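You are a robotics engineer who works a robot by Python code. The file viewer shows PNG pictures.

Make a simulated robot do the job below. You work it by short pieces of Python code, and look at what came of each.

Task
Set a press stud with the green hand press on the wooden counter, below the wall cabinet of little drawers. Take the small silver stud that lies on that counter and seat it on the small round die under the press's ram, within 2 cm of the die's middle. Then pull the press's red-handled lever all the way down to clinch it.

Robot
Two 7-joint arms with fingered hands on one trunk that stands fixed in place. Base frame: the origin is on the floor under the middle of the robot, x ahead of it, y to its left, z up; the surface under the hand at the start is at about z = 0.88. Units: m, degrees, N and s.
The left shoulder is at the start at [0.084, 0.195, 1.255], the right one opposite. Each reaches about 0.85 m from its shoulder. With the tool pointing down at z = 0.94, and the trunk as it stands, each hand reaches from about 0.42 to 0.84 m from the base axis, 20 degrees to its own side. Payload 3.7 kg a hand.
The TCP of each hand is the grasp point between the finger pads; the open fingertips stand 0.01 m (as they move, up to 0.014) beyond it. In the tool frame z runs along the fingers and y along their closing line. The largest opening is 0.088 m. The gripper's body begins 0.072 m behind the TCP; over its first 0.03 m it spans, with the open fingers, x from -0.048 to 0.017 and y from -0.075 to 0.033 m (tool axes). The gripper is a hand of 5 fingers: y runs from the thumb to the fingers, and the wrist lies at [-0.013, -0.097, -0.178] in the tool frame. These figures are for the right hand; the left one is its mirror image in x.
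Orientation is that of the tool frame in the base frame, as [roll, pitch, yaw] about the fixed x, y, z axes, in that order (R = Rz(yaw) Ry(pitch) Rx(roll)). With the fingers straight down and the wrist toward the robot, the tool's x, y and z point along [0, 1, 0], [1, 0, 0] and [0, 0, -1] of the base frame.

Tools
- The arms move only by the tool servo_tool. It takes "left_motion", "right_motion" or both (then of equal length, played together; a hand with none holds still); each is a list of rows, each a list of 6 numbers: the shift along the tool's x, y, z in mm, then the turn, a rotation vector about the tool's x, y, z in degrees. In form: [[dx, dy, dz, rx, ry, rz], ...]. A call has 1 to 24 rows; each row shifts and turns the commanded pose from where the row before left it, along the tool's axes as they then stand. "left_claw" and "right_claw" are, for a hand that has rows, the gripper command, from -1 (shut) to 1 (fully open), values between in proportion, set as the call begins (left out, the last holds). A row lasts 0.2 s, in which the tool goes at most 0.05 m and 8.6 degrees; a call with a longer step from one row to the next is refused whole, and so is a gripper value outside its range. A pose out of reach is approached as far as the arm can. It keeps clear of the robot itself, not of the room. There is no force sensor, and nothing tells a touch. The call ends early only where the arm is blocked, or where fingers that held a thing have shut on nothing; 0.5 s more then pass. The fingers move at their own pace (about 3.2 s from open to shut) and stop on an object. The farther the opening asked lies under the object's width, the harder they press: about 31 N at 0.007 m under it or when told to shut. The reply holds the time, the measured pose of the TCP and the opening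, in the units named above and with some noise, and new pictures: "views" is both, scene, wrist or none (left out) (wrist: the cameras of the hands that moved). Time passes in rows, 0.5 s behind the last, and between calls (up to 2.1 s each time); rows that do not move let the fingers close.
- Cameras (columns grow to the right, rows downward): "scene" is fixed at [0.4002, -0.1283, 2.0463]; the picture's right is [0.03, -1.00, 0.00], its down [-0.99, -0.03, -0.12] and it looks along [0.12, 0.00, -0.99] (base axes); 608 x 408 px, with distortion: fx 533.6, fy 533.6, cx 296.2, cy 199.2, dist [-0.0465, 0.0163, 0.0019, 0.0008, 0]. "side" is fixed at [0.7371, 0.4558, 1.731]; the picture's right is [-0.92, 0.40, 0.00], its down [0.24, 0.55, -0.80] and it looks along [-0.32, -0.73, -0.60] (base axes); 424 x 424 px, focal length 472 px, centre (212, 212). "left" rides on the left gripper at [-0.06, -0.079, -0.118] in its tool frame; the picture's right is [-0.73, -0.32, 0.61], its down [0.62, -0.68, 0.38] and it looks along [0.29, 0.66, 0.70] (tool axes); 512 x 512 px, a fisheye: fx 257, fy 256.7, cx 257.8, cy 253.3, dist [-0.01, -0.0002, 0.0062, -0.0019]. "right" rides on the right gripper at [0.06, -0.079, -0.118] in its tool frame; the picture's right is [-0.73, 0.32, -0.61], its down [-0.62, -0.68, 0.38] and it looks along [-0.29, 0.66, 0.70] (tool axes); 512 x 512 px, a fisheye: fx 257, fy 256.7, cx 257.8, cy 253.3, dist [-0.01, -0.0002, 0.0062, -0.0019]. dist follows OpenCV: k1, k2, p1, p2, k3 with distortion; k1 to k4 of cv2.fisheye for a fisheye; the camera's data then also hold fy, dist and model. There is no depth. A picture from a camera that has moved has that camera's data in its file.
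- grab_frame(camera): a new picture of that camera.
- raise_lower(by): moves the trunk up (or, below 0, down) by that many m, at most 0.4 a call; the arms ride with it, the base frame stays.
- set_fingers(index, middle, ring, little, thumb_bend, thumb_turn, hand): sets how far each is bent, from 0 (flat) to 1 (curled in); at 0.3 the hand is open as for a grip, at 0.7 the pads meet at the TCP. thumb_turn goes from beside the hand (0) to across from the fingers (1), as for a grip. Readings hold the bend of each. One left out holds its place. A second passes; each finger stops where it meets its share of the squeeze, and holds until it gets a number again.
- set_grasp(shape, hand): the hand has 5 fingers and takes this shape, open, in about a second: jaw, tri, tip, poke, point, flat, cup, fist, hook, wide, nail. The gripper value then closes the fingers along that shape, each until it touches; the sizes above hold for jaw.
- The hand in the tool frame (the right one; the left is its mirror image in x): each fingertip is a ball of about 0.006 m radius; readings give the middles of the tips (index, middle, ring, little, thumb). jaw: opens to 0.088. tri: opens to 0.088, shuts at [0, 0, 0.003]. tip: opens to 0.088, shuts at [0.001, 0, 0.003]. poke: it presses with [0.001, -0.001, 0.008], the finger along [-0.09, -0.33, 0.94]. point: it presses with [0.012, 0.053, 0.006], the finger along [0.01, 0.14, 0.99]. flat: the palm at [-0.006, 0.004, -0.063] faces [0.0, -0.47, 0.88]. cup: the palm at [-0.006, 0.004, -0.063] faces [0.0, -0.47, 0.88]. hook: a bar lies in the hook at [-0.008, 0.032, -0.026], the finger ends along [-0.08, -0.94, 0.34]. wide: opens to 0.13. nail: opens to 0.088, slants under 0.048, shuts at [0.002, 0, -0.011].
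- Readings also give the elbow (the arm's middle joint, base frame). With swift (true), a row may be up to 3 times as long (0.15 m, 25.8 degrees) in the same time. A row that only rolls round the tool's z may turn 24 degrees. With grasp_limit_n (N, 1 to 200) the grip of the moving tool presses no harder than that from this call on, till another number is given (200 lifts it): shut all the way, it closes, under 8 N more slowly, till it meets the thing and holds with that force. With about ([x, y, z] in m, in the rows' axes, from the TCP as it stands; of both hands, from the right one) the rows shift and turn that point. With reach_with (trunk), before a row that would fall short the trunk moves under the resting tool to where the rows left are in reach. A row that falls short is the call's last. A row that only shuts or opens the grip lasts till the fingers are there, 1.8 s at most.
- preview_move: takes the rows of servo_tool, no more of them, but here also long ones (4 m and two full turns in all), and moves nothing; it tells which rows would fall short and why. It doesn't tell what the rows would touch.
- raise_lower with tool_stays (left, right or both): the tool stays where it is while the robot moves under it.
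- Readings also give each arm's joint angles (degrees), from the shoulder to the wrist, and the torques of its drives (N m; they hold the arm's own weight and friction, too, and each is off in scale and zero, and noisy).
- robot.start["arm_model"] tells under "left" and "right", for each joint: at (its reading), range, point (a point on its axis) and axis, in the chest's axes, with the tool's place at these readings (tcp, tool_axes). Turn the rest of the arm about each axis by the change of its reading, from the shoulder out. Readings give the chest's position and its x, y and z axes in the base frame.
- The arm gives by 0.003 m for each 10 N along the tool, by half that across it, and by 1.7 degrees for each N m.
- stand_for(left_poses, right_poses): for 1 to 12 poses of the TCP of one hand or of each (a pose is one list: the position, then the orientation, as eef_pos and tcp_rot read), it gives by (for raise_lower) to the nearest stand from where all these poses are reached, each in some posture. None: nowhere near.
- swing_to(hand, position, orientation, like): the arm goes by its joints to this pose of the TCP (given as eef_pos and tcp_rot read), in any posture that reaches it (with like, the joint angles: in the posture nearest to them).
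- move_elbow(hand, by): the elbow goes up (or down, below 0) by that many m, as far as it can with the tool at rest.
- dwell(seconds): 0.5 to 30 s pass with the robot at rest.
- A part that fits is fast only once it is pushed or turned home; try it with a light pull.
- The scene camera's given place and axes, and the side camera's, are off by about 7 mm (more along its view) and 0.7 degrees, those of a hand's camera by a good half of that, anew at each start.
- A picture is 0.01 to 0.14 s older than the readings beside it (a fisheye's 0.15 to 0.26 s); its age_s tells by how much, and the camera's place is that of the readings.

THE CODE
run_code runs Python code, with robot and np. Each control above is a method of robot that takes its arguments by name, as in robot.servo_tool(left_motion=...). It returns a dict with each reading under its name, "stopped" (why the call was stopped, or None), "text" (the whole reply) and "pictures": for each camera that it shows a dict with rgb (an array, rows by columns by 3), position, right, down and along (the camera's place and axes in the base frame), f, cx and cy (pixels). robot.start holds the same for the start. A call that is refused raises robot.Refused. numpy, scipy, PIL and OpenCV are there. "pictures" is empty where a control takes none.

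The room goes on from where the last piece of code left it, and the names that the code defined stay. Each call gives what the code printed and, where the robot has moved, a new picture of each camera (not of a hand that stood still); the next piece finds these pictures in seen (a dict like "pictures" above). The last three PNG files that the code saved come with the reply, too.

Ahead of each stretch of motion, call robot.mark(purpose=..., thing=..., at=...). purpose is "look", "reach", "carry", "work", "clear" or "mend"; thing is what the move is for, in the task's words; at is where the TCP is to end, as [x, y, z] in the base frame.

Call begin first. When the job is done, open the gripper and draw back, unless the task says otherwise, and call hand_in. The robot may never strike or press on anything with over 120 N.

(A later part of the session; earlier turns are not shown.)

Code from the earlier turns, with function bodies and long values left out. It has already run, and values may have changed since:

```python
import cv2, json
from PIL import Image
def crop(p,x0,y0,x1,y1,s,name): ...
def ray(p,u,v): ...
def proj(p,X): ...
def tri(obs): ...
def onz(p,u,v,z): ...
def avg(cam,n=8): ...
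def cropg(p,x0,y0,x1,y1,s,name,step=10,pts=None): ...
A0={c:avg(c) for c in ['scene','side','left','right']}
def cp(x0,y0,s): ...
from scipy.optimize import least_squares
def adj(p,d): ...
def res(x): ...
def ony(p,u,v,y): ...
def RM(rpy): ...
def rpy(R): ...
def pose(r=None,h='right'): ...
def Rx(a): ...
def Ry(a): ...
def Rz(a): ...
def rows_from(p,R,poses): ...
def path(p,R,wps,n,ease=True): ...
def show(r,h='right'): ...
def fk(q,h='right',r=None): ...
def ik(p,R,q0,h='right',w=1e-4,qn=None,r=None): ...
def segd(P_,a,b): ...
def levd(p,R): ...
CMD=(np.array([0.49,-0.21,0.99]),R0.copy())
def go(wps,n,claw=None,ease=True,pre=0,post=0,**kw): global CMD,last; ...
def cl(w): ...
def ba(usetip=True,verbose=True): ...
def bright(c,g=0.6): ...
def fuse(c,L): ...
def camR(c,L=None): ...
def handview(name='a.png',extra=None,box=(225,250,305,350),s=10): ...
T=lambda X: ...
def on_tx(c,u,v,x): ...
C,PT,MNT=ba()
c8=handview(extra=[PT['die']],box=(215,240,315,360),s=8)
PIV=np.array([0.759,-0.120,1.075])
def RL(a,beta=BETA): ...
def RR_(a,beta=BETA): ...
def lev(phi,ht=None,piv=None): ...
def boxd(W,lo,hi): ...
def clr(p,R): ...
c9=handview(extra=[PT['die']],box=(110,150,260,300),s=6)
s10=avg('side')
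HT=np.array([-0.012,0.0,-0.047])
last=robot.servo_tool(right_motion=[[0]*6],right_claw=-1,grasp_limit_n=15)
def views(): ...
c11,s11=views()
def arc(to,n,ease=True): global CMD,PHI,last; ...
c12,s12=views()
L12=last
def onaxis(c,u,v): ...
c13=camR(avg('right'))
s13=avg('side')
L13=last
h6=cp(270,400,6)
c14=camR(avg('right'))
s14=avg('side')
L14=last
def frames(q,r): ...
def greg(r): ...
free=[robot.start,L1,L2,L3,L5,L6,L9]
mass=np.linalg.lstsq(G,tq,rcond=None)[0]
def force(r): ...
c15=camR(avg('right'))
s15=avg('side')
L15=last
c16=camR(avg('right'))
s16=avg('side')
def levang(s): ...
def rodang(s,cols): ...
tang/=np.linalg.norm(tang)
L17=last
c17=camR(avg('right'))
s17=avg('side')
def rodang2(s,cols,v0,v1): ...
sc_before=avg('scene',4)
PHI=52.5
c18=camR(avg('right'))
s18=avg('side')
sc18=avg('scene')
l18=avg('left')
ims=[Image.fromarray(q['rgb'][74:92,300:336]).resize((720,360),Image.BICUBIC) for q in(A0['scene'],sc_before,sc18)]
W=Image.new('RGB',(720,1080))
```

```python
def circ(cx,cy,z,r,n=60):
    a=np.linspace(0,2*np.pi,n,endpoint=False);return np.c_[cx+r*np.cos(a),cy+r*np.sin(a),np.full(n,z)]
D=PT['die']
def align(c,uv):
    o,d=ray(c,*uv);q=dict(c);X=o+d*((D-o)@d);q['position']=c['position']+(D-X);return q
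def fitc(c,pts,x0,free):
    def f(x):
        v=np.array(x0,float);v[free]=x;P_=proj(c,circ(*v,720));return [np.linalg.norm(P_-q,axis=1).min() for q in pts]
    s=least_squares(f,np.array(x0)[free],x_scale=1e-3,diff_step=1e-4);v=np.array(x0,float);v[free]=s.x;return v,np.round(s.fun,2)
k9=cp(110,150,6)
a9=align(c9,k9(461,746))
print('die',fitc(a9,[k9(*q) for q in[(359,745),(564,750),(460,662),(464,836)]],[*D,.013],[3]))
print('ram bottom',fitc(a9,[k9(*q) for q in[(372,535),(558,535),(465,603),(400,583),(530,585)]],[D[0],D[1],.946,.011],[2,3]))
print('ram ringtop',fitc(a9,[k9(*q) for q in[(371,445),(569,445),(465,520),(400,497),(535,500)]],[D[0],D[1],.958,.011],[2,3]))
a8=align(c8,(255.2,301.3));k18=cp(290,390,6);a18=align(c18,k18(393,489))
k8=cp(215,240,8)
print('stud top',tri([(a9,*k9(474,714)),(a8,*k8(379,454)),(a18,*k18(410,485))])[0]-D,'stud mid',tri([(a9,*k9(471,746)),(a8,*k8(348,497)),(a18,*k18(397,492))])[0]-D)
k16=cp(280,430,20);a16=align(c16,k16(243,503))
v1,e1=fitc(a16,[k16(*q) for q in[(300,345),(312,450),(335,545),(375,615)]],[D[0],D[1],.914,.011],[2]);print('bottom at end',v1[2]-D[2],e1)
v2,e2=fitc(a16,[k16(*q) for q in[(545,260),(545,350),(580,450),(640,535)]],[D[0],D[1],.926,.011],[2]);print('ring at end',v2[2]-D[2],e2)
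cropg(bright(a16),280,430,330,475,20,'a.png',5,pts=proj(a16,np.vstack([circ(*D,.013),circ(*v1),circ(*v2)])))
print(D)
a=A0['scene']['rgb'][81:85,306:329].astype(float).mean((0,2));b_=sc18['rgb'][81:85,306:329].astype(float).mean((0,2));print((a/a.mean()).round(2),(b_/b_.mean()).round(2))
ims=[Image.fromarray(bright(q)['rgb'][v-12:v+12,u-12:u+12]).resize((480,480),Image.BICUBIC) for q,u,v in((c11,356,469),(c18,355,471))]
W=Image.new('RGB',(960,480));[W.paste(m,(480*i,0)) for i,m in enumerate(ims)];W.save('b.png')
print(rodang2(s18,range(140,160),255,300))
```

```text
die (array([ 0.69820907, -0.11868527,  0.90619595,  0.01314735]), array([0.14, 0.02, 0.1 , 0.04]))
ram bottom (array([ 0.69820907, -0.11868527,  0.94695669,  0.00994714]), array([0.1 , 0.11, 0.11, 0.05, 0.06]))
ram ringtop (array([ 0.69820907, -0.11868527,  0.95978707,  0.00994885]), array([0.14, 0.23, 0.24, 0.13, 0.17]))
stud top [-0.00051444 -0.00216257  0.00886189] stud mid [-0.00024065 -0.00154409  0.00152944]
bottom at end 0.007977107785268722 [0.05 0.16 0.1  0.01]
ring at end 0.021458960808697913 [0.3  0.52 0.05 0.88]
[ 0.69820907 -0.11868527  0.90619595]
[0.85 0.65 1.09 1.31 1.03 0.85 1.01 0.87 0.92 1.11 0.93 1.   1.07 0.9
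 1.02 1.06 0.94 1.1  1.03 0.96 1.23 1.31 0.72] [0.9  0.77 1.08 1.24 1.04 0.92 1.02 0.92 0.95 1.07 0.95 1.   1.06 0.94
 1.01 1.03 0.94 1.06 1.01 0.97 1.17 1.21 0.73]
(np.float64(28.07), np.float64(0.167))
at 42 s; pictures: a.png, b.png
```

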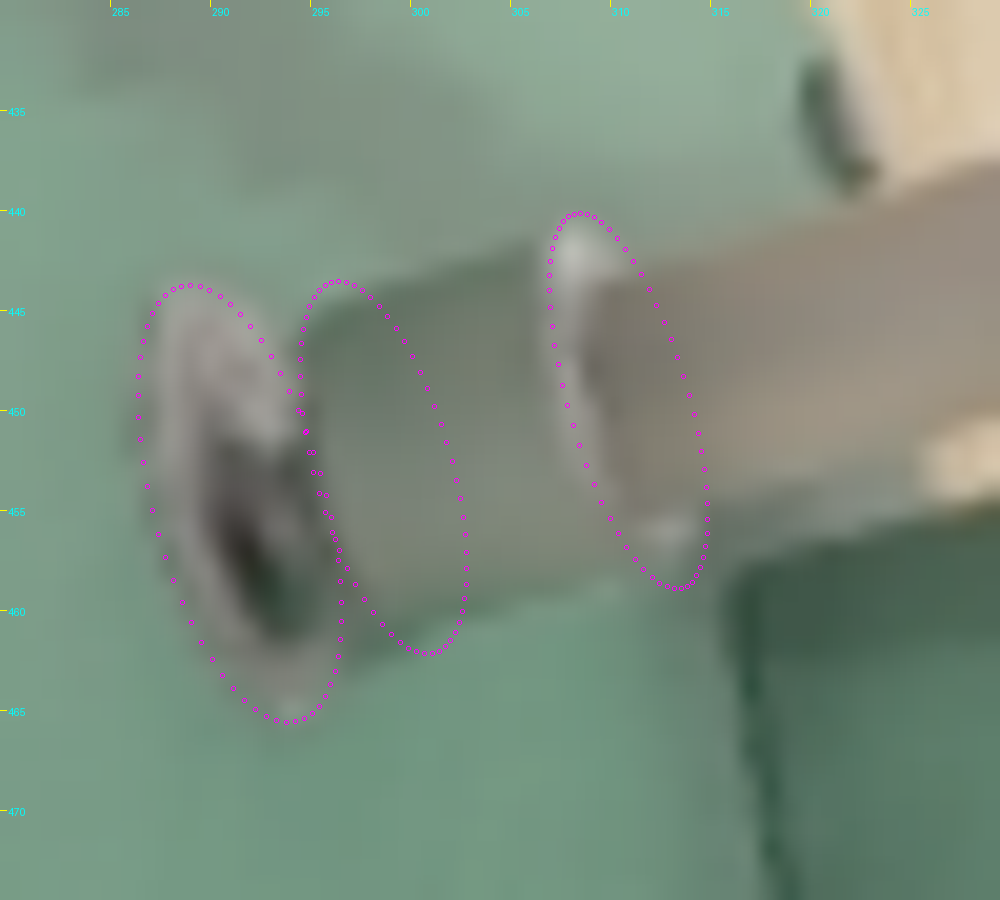

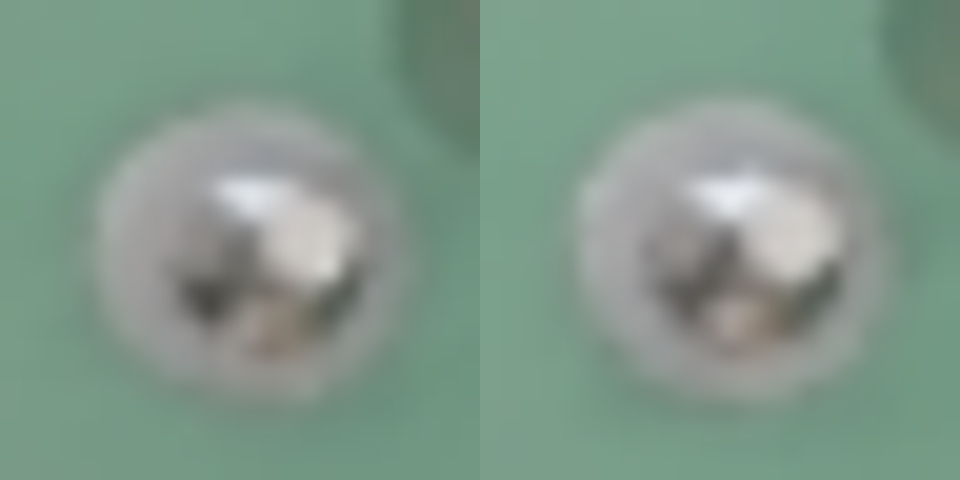

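```python
from scipy import ndimage as ndi
ims=[Image.fromarray(q['rgb'][358:386,104:128]).resize((288,336),Image.BICUBIC) for q in(s13,s14,s16,s17)]
W=Image.new('RGB',(288*4,336));[W.paste(m,(288*i,0)) for i,m in enumerate(ims)];W.save('a.png')
def prof(s,off):
    zs=np.arange(0.905,0.945,0.0001);d=C['side']['position']-D;d[2]=0;d/=np.linalg.norm(d);t=np.cross([0,0,1],d);out=0
    for a in np.radians(np.arange(-40,41,10)):
        X=np.array([D+off*(d*np.cos(a)+t*np.sin(a))]*len(zs));X[:,2]=zs;uv=proj(C['side'],X)
        out=out+ndi.map_coordinates(s['rgb'][...,0].astype(float),[uv[:,1],uv[:,0]],order=3)
    return zs,out/9
for n,s in[('38',s13),('46',s14),('51',s15),('51b',s16),('57N',s17)]:
    zs,o=prof(s,.0095);m=zs>0.918;i=np.argmax(o*m);w=np.clip(o-0.75*o[i],0,None)*(abs(zs-zs[i])<.005);print(n,zs[i].round(4),((w*zs).sum()/w.sum()).round(5))
# rectified side-on views from the hand camera
def rect(c,uv):
    a=align(c,uv);d=a['position']-D;d[2]=0;d/=np.linalg.norm(d);t=np.cross([0,0,1],d)
    xs=np.linspace(-.018,.018,360);zs=np.linspace(.032,-.010,420);XX,ZZ=np.meshgrid(xs,zs)
    X=D+XX[...,None]*t+ZZ[...,None]*np.array([0,0,1.]);uv=proj(a,X.reshape(-1,3)).reshape(420,360,2).astype(np.float32)
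    print('elev',np.degrees(np.arcsin((a['position']-D)[2]/np.linalg.norm(a['position']-D))).round(1))
    return cv2.remap(bright(a)['rgb'],uv[...,0],uv[...,1],cv2.INTER_CUBIC)
Image.fromarray(np.hstack([rect(c13,h6(258,363)),rect(c14,h6(216,331)),rect(c16,k16(243,503)),rect(c17,h6(132,315))])).save('b.png')
cropg(c18,235,130,335,230,9,'c.png')
```

```text
38 0.9347 0.93473
46 0.9299 0.92989
51 0.9287 0.92872
51b 0.9287 0.92872
57N 0.9285 0.92858
elev 28.1
elev 21.5
elev 19.9
elev 19.5
at 42 s; pictures: a.png, b.png, c.png
```

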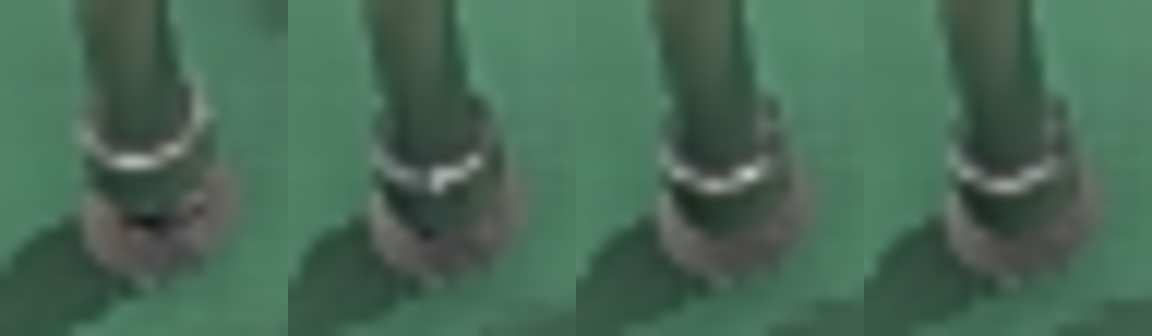

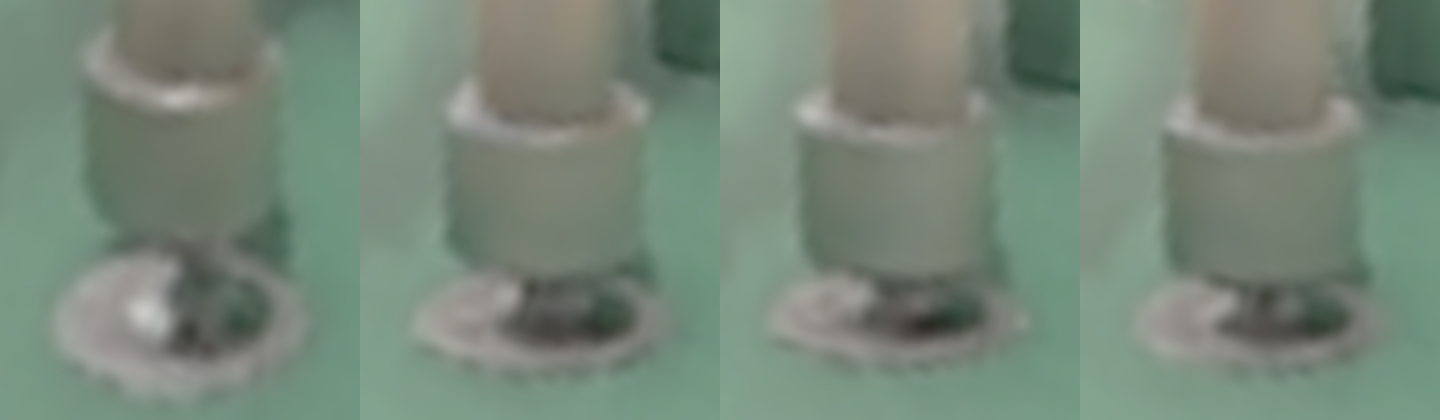

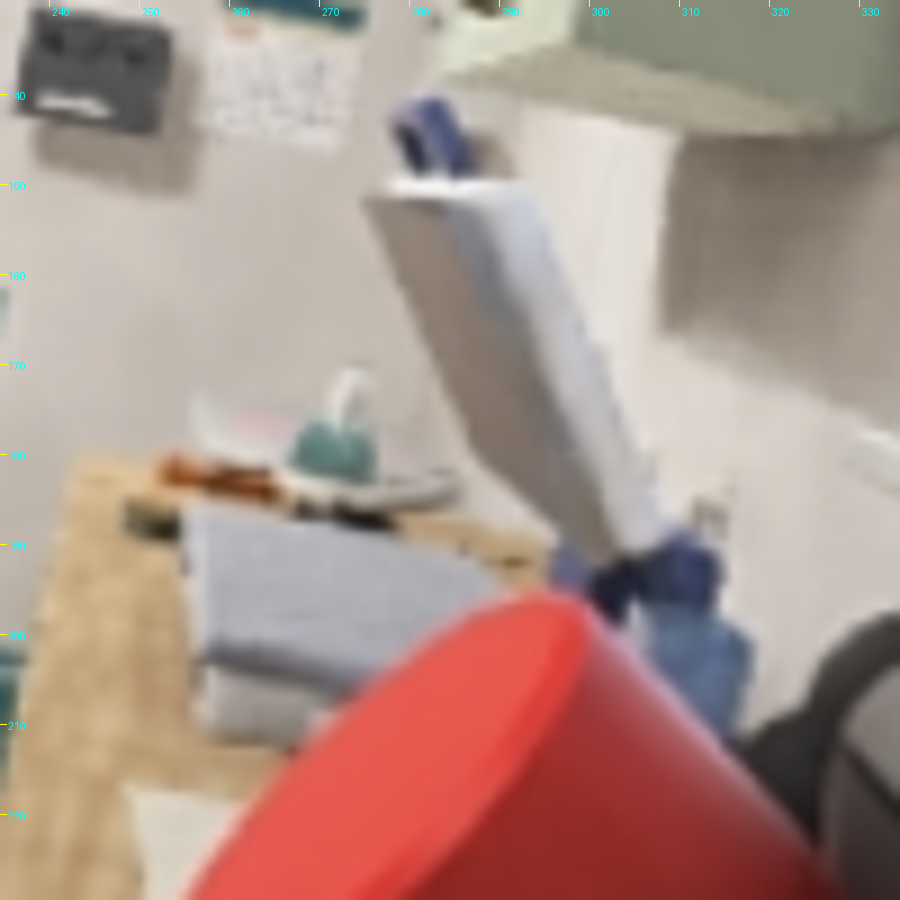

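```python
last=robot.dwell(seconds=1.0);show(last);print(force(last))
sc19=avg('scene')
def cntprof(q):
    a=q['rgb'][81:85,306:329].astype(float).mean((0,2));return (a/a.mean()).round(2)
print(cntprof(sc18));print(cntprof(sc19))
```

```text
t 42.6 stopped None
  eef_pos [0.5052, -0.0928, 1.1699]
  tcp_rot [149.7, -33.2, -179.6]
  gripper_width 0.0
  shape jaw
  bend [0.7, 0.72, 0.72, 0.7, 0.73, 1.0]
  fingertips [[0.0062, 0.0006, 0.0028], [-0.0093, -0.0008, 0.0033], [-0.0227, -0.0009, 0.001], [-0.0365, 0.0088, -0.0107], [-0.0012, 0.0001, 0.0]]
  joint angles [59.5, 35.3, -30.2, 90.2, 121.1, -87.1, -20.5]
  joint torques [19.37, 2.74, 8.22, 3.34, 1.12, 1.22, 0.17]
  elbow [0.3218, -0.3758, 1.1064]
  chest [0.0641, -0.0008, 1.2576]
[3.3 0.7 5.9]
[0.9  0.77 1.08 1.24 1.04 0.92 1.02 0.92 0.95 1.07 0.95 1.   1.06 0.94
 1.01 1.03 0.94 1.06 1.01 0.97 1.17 1.21 0.73]
[0.9  0.77 1.07 1.24 1.04 0.91 1.02 0.91 0.95 1.07 0.95 1.   1.06 0.94
 1.02 1.03 0.94 1.07 1.02 0.97 1.17 1.21 0.73]
at 43 s; pictures: scene, side
```

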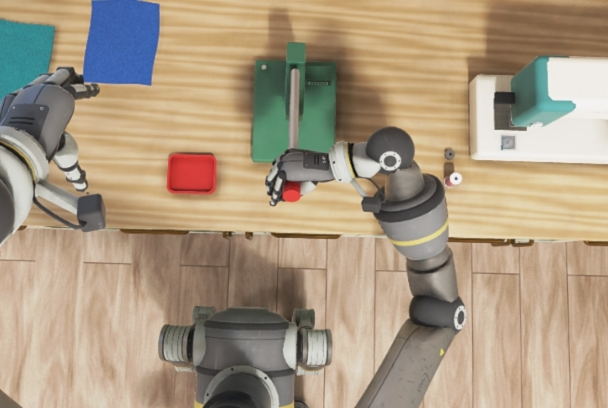

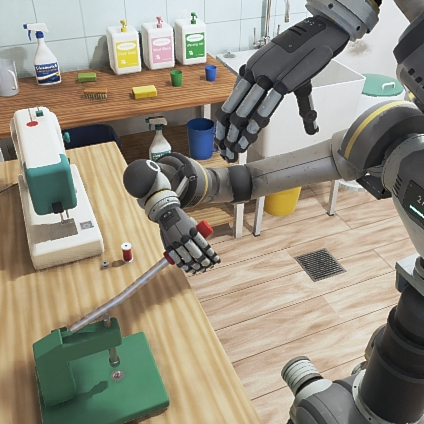

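```python
for L,name,cmd in[(L15,'51',lev(51)[0]),(L17,'57N',lev(51)[0]+0.010*tang)]:
    p,R=pose(L);Cc=np.array(L['chest axes']).T;c=np.array(L['chest position']);C00=np.array(L12['chest axes']).T;c00=np.array(L12['chest position'])
    p0=c00+C00@Cc.T@(p-c);d=R.T@(p0-cmd);print(name,'arm-only give (tool mm)',(d*1000).round(1),'N',(d/np.array([.00015,.00015,.0003])).round(),'torque est tool',(R.T@force(L)).round())
s19=avg('side',16)
def shift(a,b,box):
    x0,y0,x1,y1=box;A=ndi.gaussian_filter(a['rgb'].astype(float),(0.6,0.6,0));B=ndi.gaussian_filter(b['rgb'].astype(float),(0.6,0.6,0))
    gy,gx=np.gradient((A+B)/2,axis=(0,1));sl_=(slice(y0,y1),slice(x0,x1))
    M=np.c_[gx[sl_].ravel(),gy[sl_].ravel(),A[sl_].ravel()];s=np.linalg.lstsq(M,(A-B)[sl_].ravel(),rcond=None)[0];return s.round(3),np.std((A-B)[sl_]).round(2)
for n,a,b2 in[('10-11',s10,s11),('11-18',s11,s18),('11-19',s11,s19),('18-19',s18,s19)]:print(n,shift(a,b2,(113,370,122,378)),shift(a,b2,(100,313,112,328)))
ims=[Image.fromarray(q['rgb'][366:384,108:126]).resize((288,288),Image.NEAREST) for q in(s10,s11,s18,s19)]
W=Image.new('RGB',(288*4,288));[W.paste(m,(288*i,0)) for i,m in enumerate(ims)];W.save('a.png')
def prof2(s,lo,hi):
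    zs=np.arange(lo,hi,0.0001);d=C['side']['position']-D;d[2]=0;d/=np.linalg.norm(d);t=np.cross([0,0,1],d);o=0
    for a in np.radians(np.arange(-40,41,10)):
        X=np.array([D+.0095*(d*np.cos(a)+t*np.sin(a))]*len(zs));X[:,2]=zs;uv=proj(C['side'],X)
        o=o+ndi.map_coordinates(s['rgb'][...,0].astype(float),[uv[:,1],uv[:,0]],order=3)
    i=np.argmax(o);w=np.clip(o-0.75*o[i],0,None)*(abs(zs-zs[i])<.005);return ((w*zs).sum()/w.sum()).round(5)
print(prof2(A0['side'],.95,.975),prof2(s19,.95,.975),prof2(s12,.935,.96),prof2(s13,.925,.95),prof2(s16,.92,.94))
print(rodang2(s12,range(150,174),280,312),rodang2(s13,range(150,174),298,325))
```

```text
51 arm-only give (tool mm) [ -3.7   8.1 -14.7] N [-25.  54. -49.] torque est tool [  1. -21.  35.]
57N arm-only give (tool mm) [ -3.5  10.8 -20.5] N [-23.  72. -68.] torque est tool [ -4. -27.  50.]
10-11 (array([-0.055,  0.076,  0.002]), np.float64(3.76)) (array([-0.185,  0.126,  0.058]), np.float64(9.82))
11-18 (array([-0.018,  0.028, -0.006]), np.float64(1.05)) (array([-0.017, -0.007, -0.008]), np.float64(1.97))
11-19 (array([-0.024,  0.027, -0.005]), np.float64(1.11)) (array([-0.016, -0.01 , -0.008]), np.float64(1.97))
18-19 (array([-0.006, -0.001,  0.001]), np.float64(0.47)) (array([ 0.001, -0.003,  0.001]), np.float64(0.29))
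0.96199 0.96203 0.9466 0.93473 0.92872
(np.float64(7.36), np.float64(0.167)) (np.float64(-7.81), np.float64(0.164))
at 43 s; pictures: a.png
```

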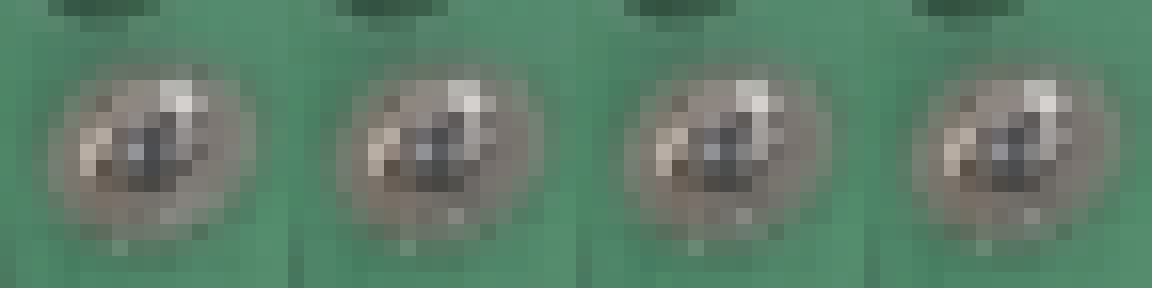

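```python
for n,r,phi in[('22',L12,20.7),('38',L13,35.9),('46',L14,42.4),('51',L15,43.4),('57N',L17,43.6),('top',last,0)]:
    F=frames(r['right_joint angles'],r);p,R=pose(r);X=p+R@HT;a=np.radians(30.1-phi);t=np.array([-np.sin(a),0,-np.cos(a)])
    J=np.array([np.cross(a_,X-o) for o,a_ in F]);res_=np.array(r['right_joint torques'])-greg(r)@mass
    w=1/np.array([.5,.5,.35,.35,.12,.12,.06]);f=np.linalg.lstsq(J*w[:,None],res_*w,rcond=None)[0]
    print(n,'res',res_.round(2),'arm',(J@t).round(2),'F',f.round(1),'tangential',(f@t).round(1),'fit err',(res_-J@f).round(2),'left z',r['left_eef_pos'])
for r in free: print(force(r),(np.array(r['right_joint torques'])-greg(r)@mass).round(2))
```

```text
22 res [-2.2  -0.53 -1.23 -0.21 -0.17 -0.5  -0.15] arm [-0.44  0.05 -0.33 -0.13 -0.11 -0.1  -0.  ] F [-1.9  0.7 -3.5] tangential 3.7 fit err [-0.47 -0.37  0.24 -0.2   0.05 -0.   -0.14] left z [0.5252, 0.092, 1.5064]
38 res [-2.43 -0.7  -1.34 -1.49 -0.79 -0.31 -0.22] arm [-0.4   0.07 -0.27 -0.25 -0.13 -0.06 -0.  ] F [ 1.3  1.1 -5.9] tangential 6.0 fit err [-0.18 -0.74  0.41 -0.09 -0.03 -0.08 -0.21] left z [0.5247, 0.092, 1.5065]
46 res [-3.26  0.43 -1.51 -2.82 -1.51 -0.08 -0.11] arm [-0.37  0.08 -0.24 -0.29 -0.13 -0.04 -0.  ] F [ 4.1  0.  -9.3] tangential 10.0 fit err [-0.24 -0.35  0.31  0.28 -0.1  -0.03 -0.1 ] left z [0.525, 0.0921, 1.5068]
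51 res [-14.66   3.48  -8.18 -12.12  -5.92  -0.92  -0.86] arm [-0.37  0.08 -0.23 -0.3  -0.13 -0.04 -0.  ] F [ 13.3  -0.8 -40. ] tangential 42.0 fit err [-0.51 -0.09  0.33  0.86 -0.19  0.   -0.81] left z [0.5217, 0.0927, 1.5066]
57N res [-18.02   4.1  -10.54 -17.14  -8.19  -0.57  -1.05] arm [-0.37  0.08 -0.23 -0.3  -0.13 -0.03 -0.  ] F [ 22.8   0.4 -54.2] tangential 58.1 fit err [ 0.01 -0.27  0.32  0.93 -0.25 -0.09 -0.93] left z [0.5189, 0.0937, 1.5077]
top res [ 2.75 -0.54  2.16 -0.07  0.49  0.79  0.17] arm [-0.42  0.01 -0.31  0.01 -0.06 -0.14  0.  ] F [2.5 0.  5.8] tangential -6.3 fit err [-0.04 -0.4   0.16 -0.18 -0.   -0.04  0.17] left z [0.5257, 0.0924, 1.5068]
[ 0.8  1.1 -0.9] [-0.44 -0.54  0.29  0.48  0.03 -0.04 -0.04]
[-1.8 -1.1  1. ] [-0.48  0.47  0.7   0.19  0.1  -0.06 -0.05]
[-0.9 -0.3  0.2] [-0.53  0.06  0.29  0.14 -0.05  0.02 -0.  ]
[-1.3 -1.1  1.3] [-0.1   0.52  0.59  0.12  0.12 -0.07 -0.02]
[ 0.5 -0.2  0.2] [ 0.14  0.03  0.42 -0.13  0.1  -0.08 -0.09]
[-1.9 -1.   0.9] [-0.23  0.56  0.39  0.11 -0.07  0.   -0.04]
[ 3.1  0.6 -1.3] [ 0.07 -0.52  0.21 -0.5   0.08 -0.03 -0.1 ]
at 43 s; pictures: none, as the robot has not moved
```

```python
e0,Re=lev(46);dn=np.array([0.16,0,-0.987])
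robot.mark(purpose="work",thing="press's red-handled lever",at=[0.514,-0.094,0.961])
u=np.arange(1,12)/11;u=0.5*u+0.5*(3*u**2-2*u**3)
ps=[lev(PHI+(46-PHI)*a) for a in u]+[(e0+s*dn,Re) for s in(.011,.021,.030,.037,.042)]
last=robot.servo_tool(right_motion=rows_from(*CMD,ps));CMD=ps[-1];PHI=46
show(last);print(force(last),np.linalg.norm(force(last)),(pose()[0]-CMD[0]).round(4));L20=last
c20=camR(avg('right'));s20=avg('side')
cropg(c20,270,400,450,512,6,'a.png');cropg(s20,25,260,245,400,5,'c.png')
print(rodang2(s20,range(150,174),305,345),prof2(s20,.915,.94))
```

```text
t 47.2 stopped stopped in row 16 (right hand): the arm was blocked; the commanded pose is now the measured one
  eef_pos [0.5147, -0.0928, 0.9677]
  tcp_rot [150.9, 13.9, 179.9]
  gripper_width 0.0
  shape jaw
  bend [0.7, 0.72, 0.72, 0.68, 0.68, 1.0]
  fingertips [[0.002, 0.0013, 0.0031], [-0.0107, -0.0003, 0.0027], [-0.0234, -0.0017, 0.0017], [-0.037, 0.0107, -0.0103], [-0.0024, -0.0025, -0.0008]]
  joint angles [30.9, 36.8, -25.3, 99.9, 100.2, -67.4, -76.1]
  joint torques [9.01, 7.59, 5.47, 1.92, -0.73, -0.1, -0.21]
  elbow [0.2231, -0.3823, 1.0156]
  chest [0.0641, -0.0, 1.2558]
[ 0.5 -5.4 -7.6] 9.33648756224738 [-0.0045  0.0015  0.0458]
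(np.float64(-14.3), np.float64(0.167)) 0.92993
at 47 s; pictures: scene, right, side, a.png, c.png
```

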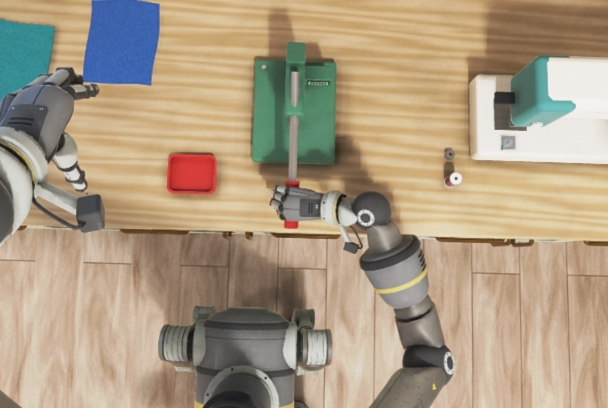

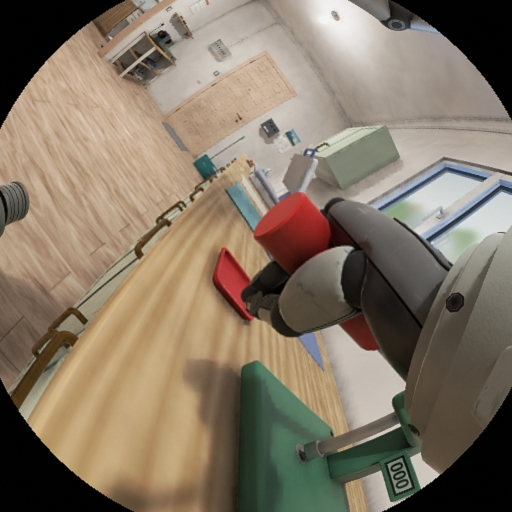

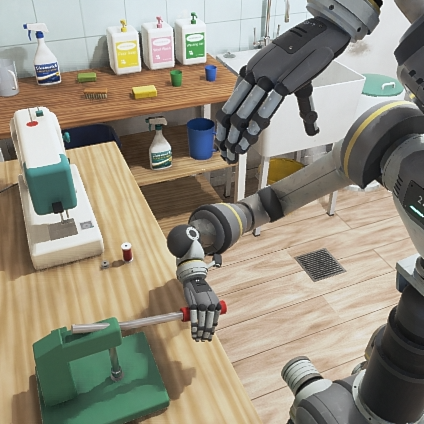

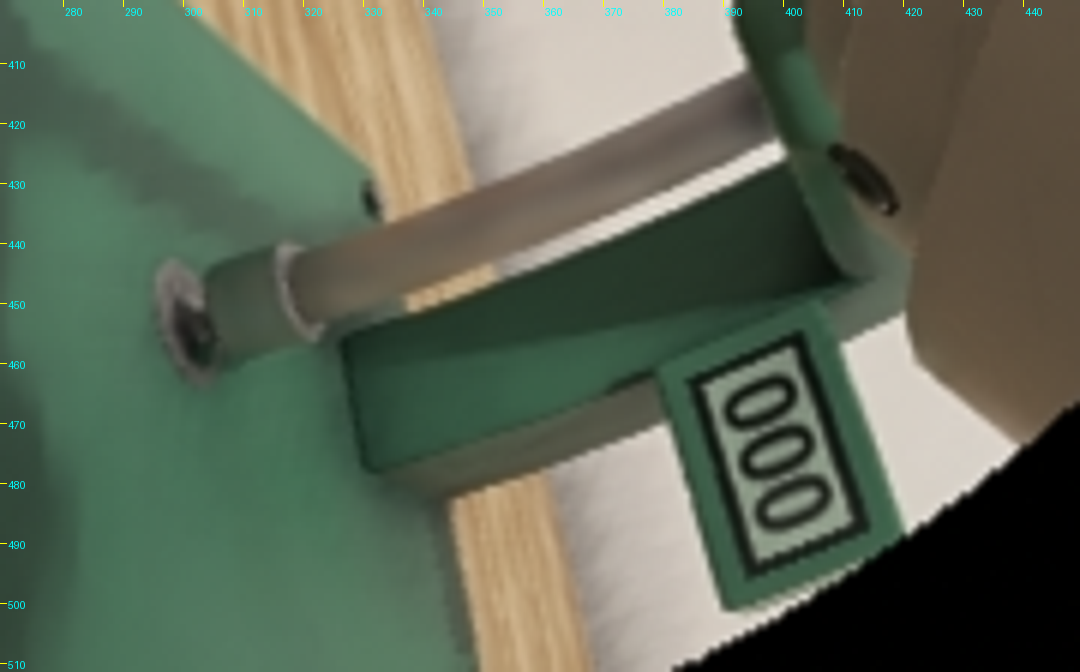

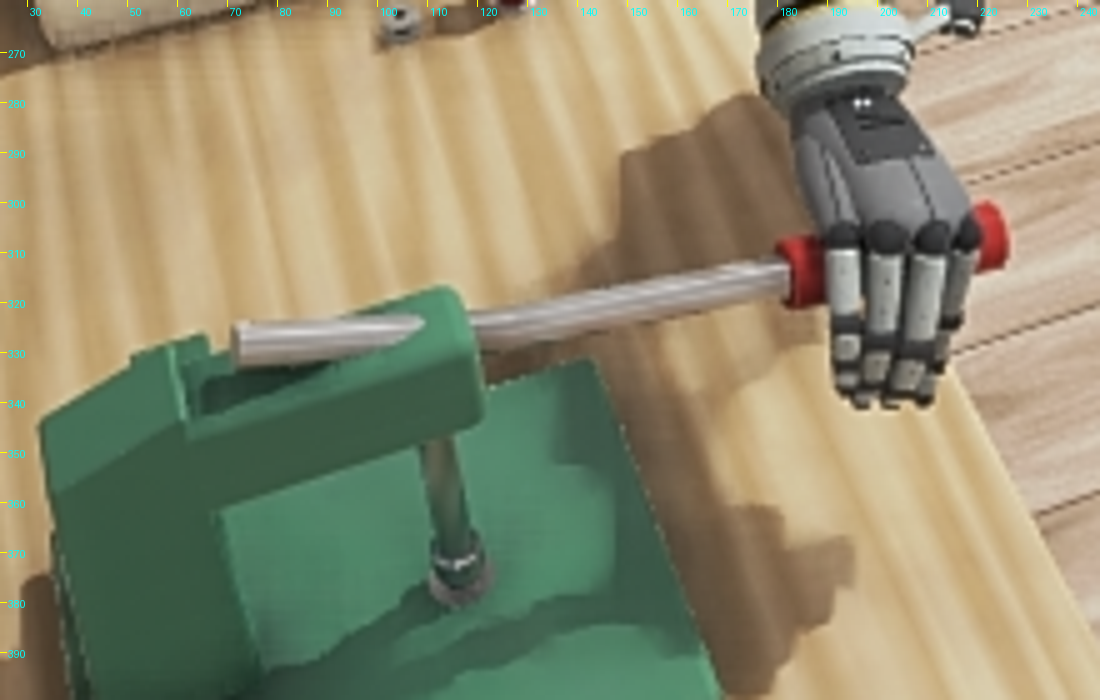

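```python
CMD=pose()
endp=np.array([0.505,-0.25,1.265])
robot.mark(purpose="clear",thing="press's red-handled lever",at=[float(x) for x in endp])
u=np.arange(1,13)/12;u=0.6*u+0.4*(3*u**2-2*u**3)
ps=[lev(45+(1.5-45)*a) for a in u]
pr=lev(0,[-0.012,0,0.035])
ps+=path(*ps[-1],[pr,(endp,pr[1])],12)
rows=rows_from(*CMD,ps)
print(robot.preview_move(right_motion=rows)['text'])
last=robot.servo_tool(right_motion=rows,right_claw=1);CMD=ps[-1];show(last);print(force(last))
c21=camR(avg('right'));s21=avg('side');sc21=avg('scene')
u_,v_=proj(c21,D).round().astype(int)
cropg(c21,u_-50,v_-70,u_+100,min(512,v_+50),7,'a.png');cropg(s21,20,200,240,424,4,'b.png')
W=Image.new('RGB',(1216,408));W.paste(Image.fromarray(A0['scene']['rgb']),(0,0));W.paste(Image.fromarray(sc21['rgb']),(608,0));W.save('c.png')
print(rodang2(s21,range(140,160),255,300),shift(s10,s21,(113,370,122,378)))
```

```text
every row is in reach
right fingertips at the last pose, as now bent (base frame): [[0.505, -0.25, 1.26], [0.514, -0.253, 1.254], [0.525, -0.254, 1.247], [0.545, -0.248, 1.253], [0.51, -0.255, 1.259]]
t 52.5 stopped None
  eef_pos [0.5065, -0.2542, 1.2626]
  tcp_rot [149.3, -34.0, -179.3]
  gripper_width 0.0831
  shape jaw
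  bend [0.3, 0.3, 0.3, 0.3, 0.33, 0.97]
  fingertips [[0.0056, 0.0489, 0.0021], [-0.0085, 0.0502, 0.0027], [-0.0231, 0.0498, 0.0], [-0.0362, 0.0475, -0.0158], [-0.0004, -0.0509, 0.0009]]
  joint angles [71.3, 45.0, -23.6, 72.6, 132.0, -108.1, -21.2]
  joint torques [16.18, 4.26, 5.78, 3.34, 0.65, 0.3, -0.04]
  elbow [0.3159, -0.4229, 1.175]
  chest [0.0639, 0.0001, 1.2581]
[-0.7 -0.3 -0.1]
(np.float64(28.11), np.float64(0.167)) (array([-0.323,  0.283, -0.058]), np.float64(12.57))
at 52 s; pictures: scene, right, side, a.png, b.png, c.png
```

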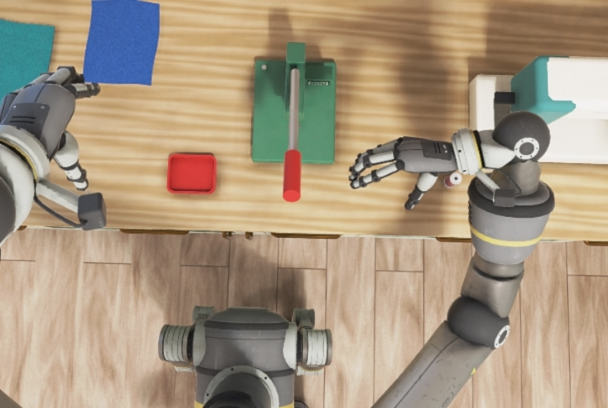

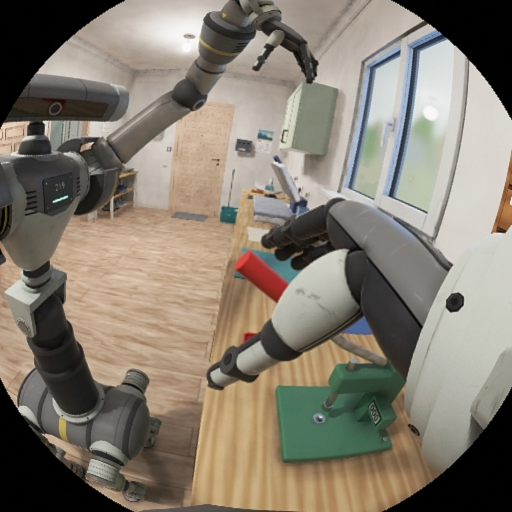

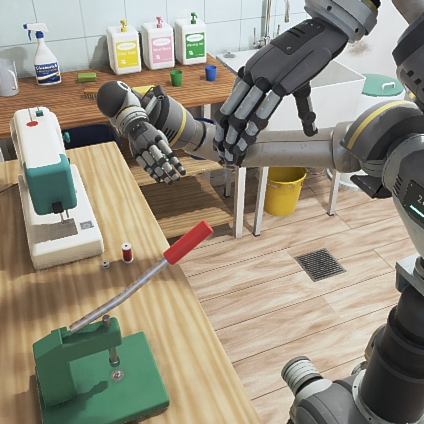

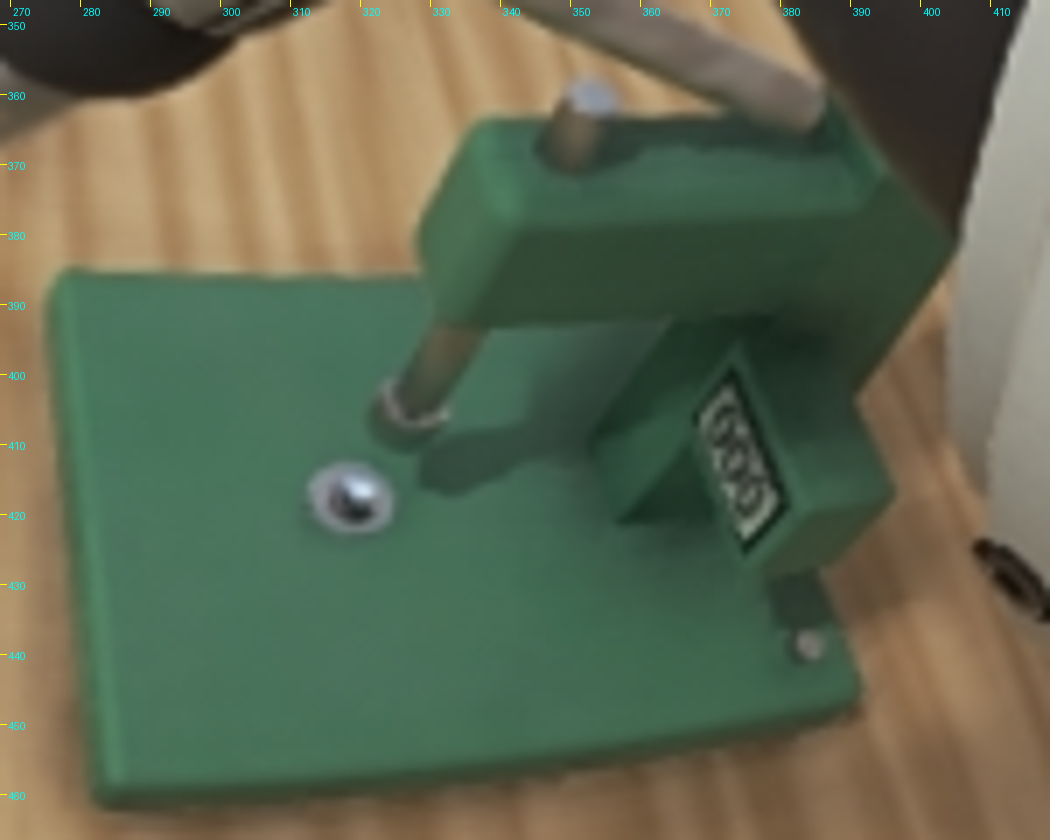

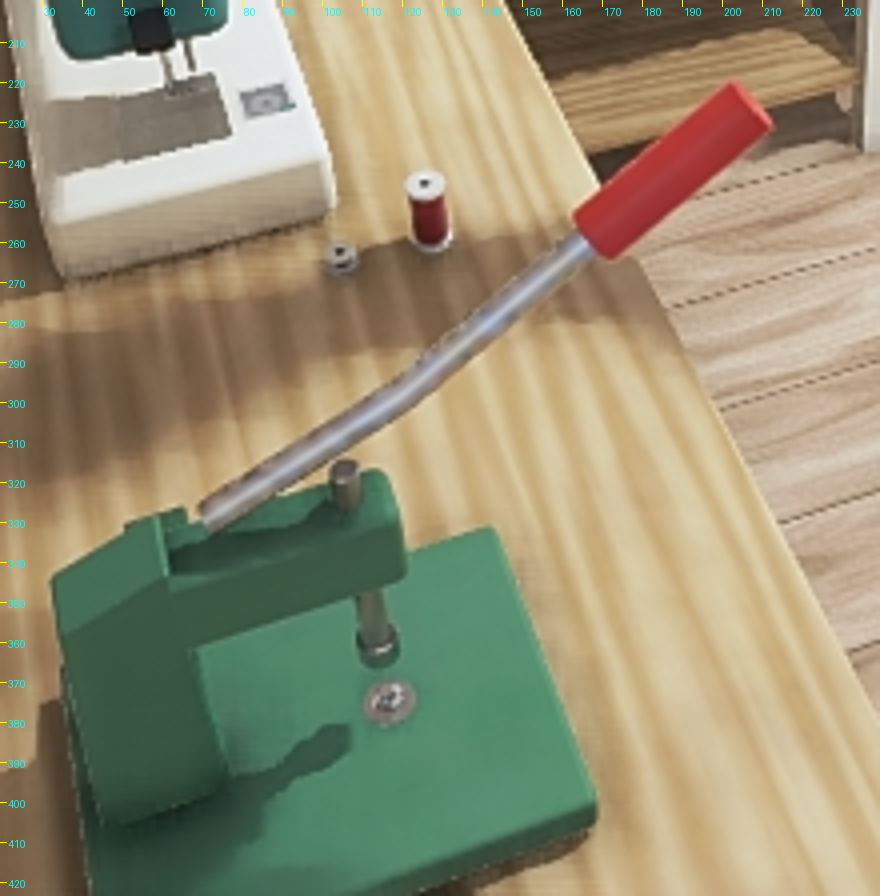

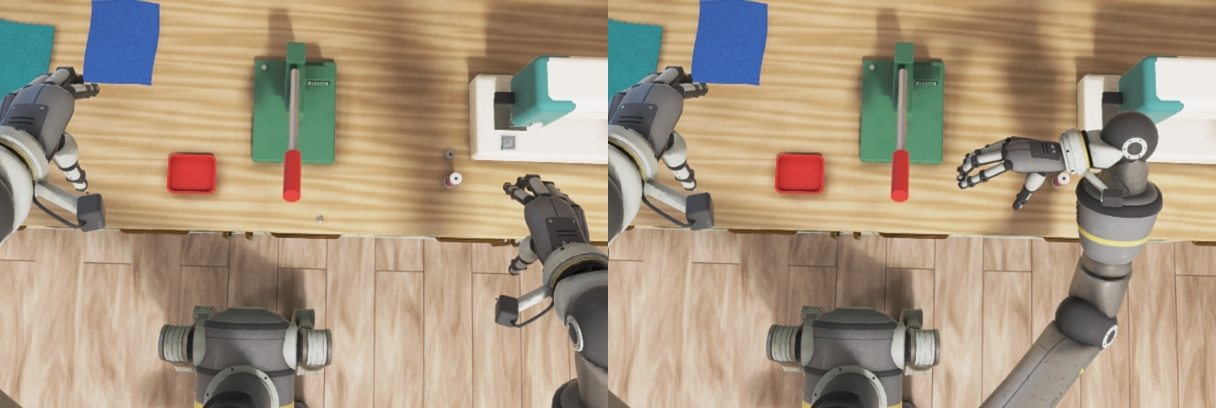

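Request:
hand_in()

```text
Handed in.
```

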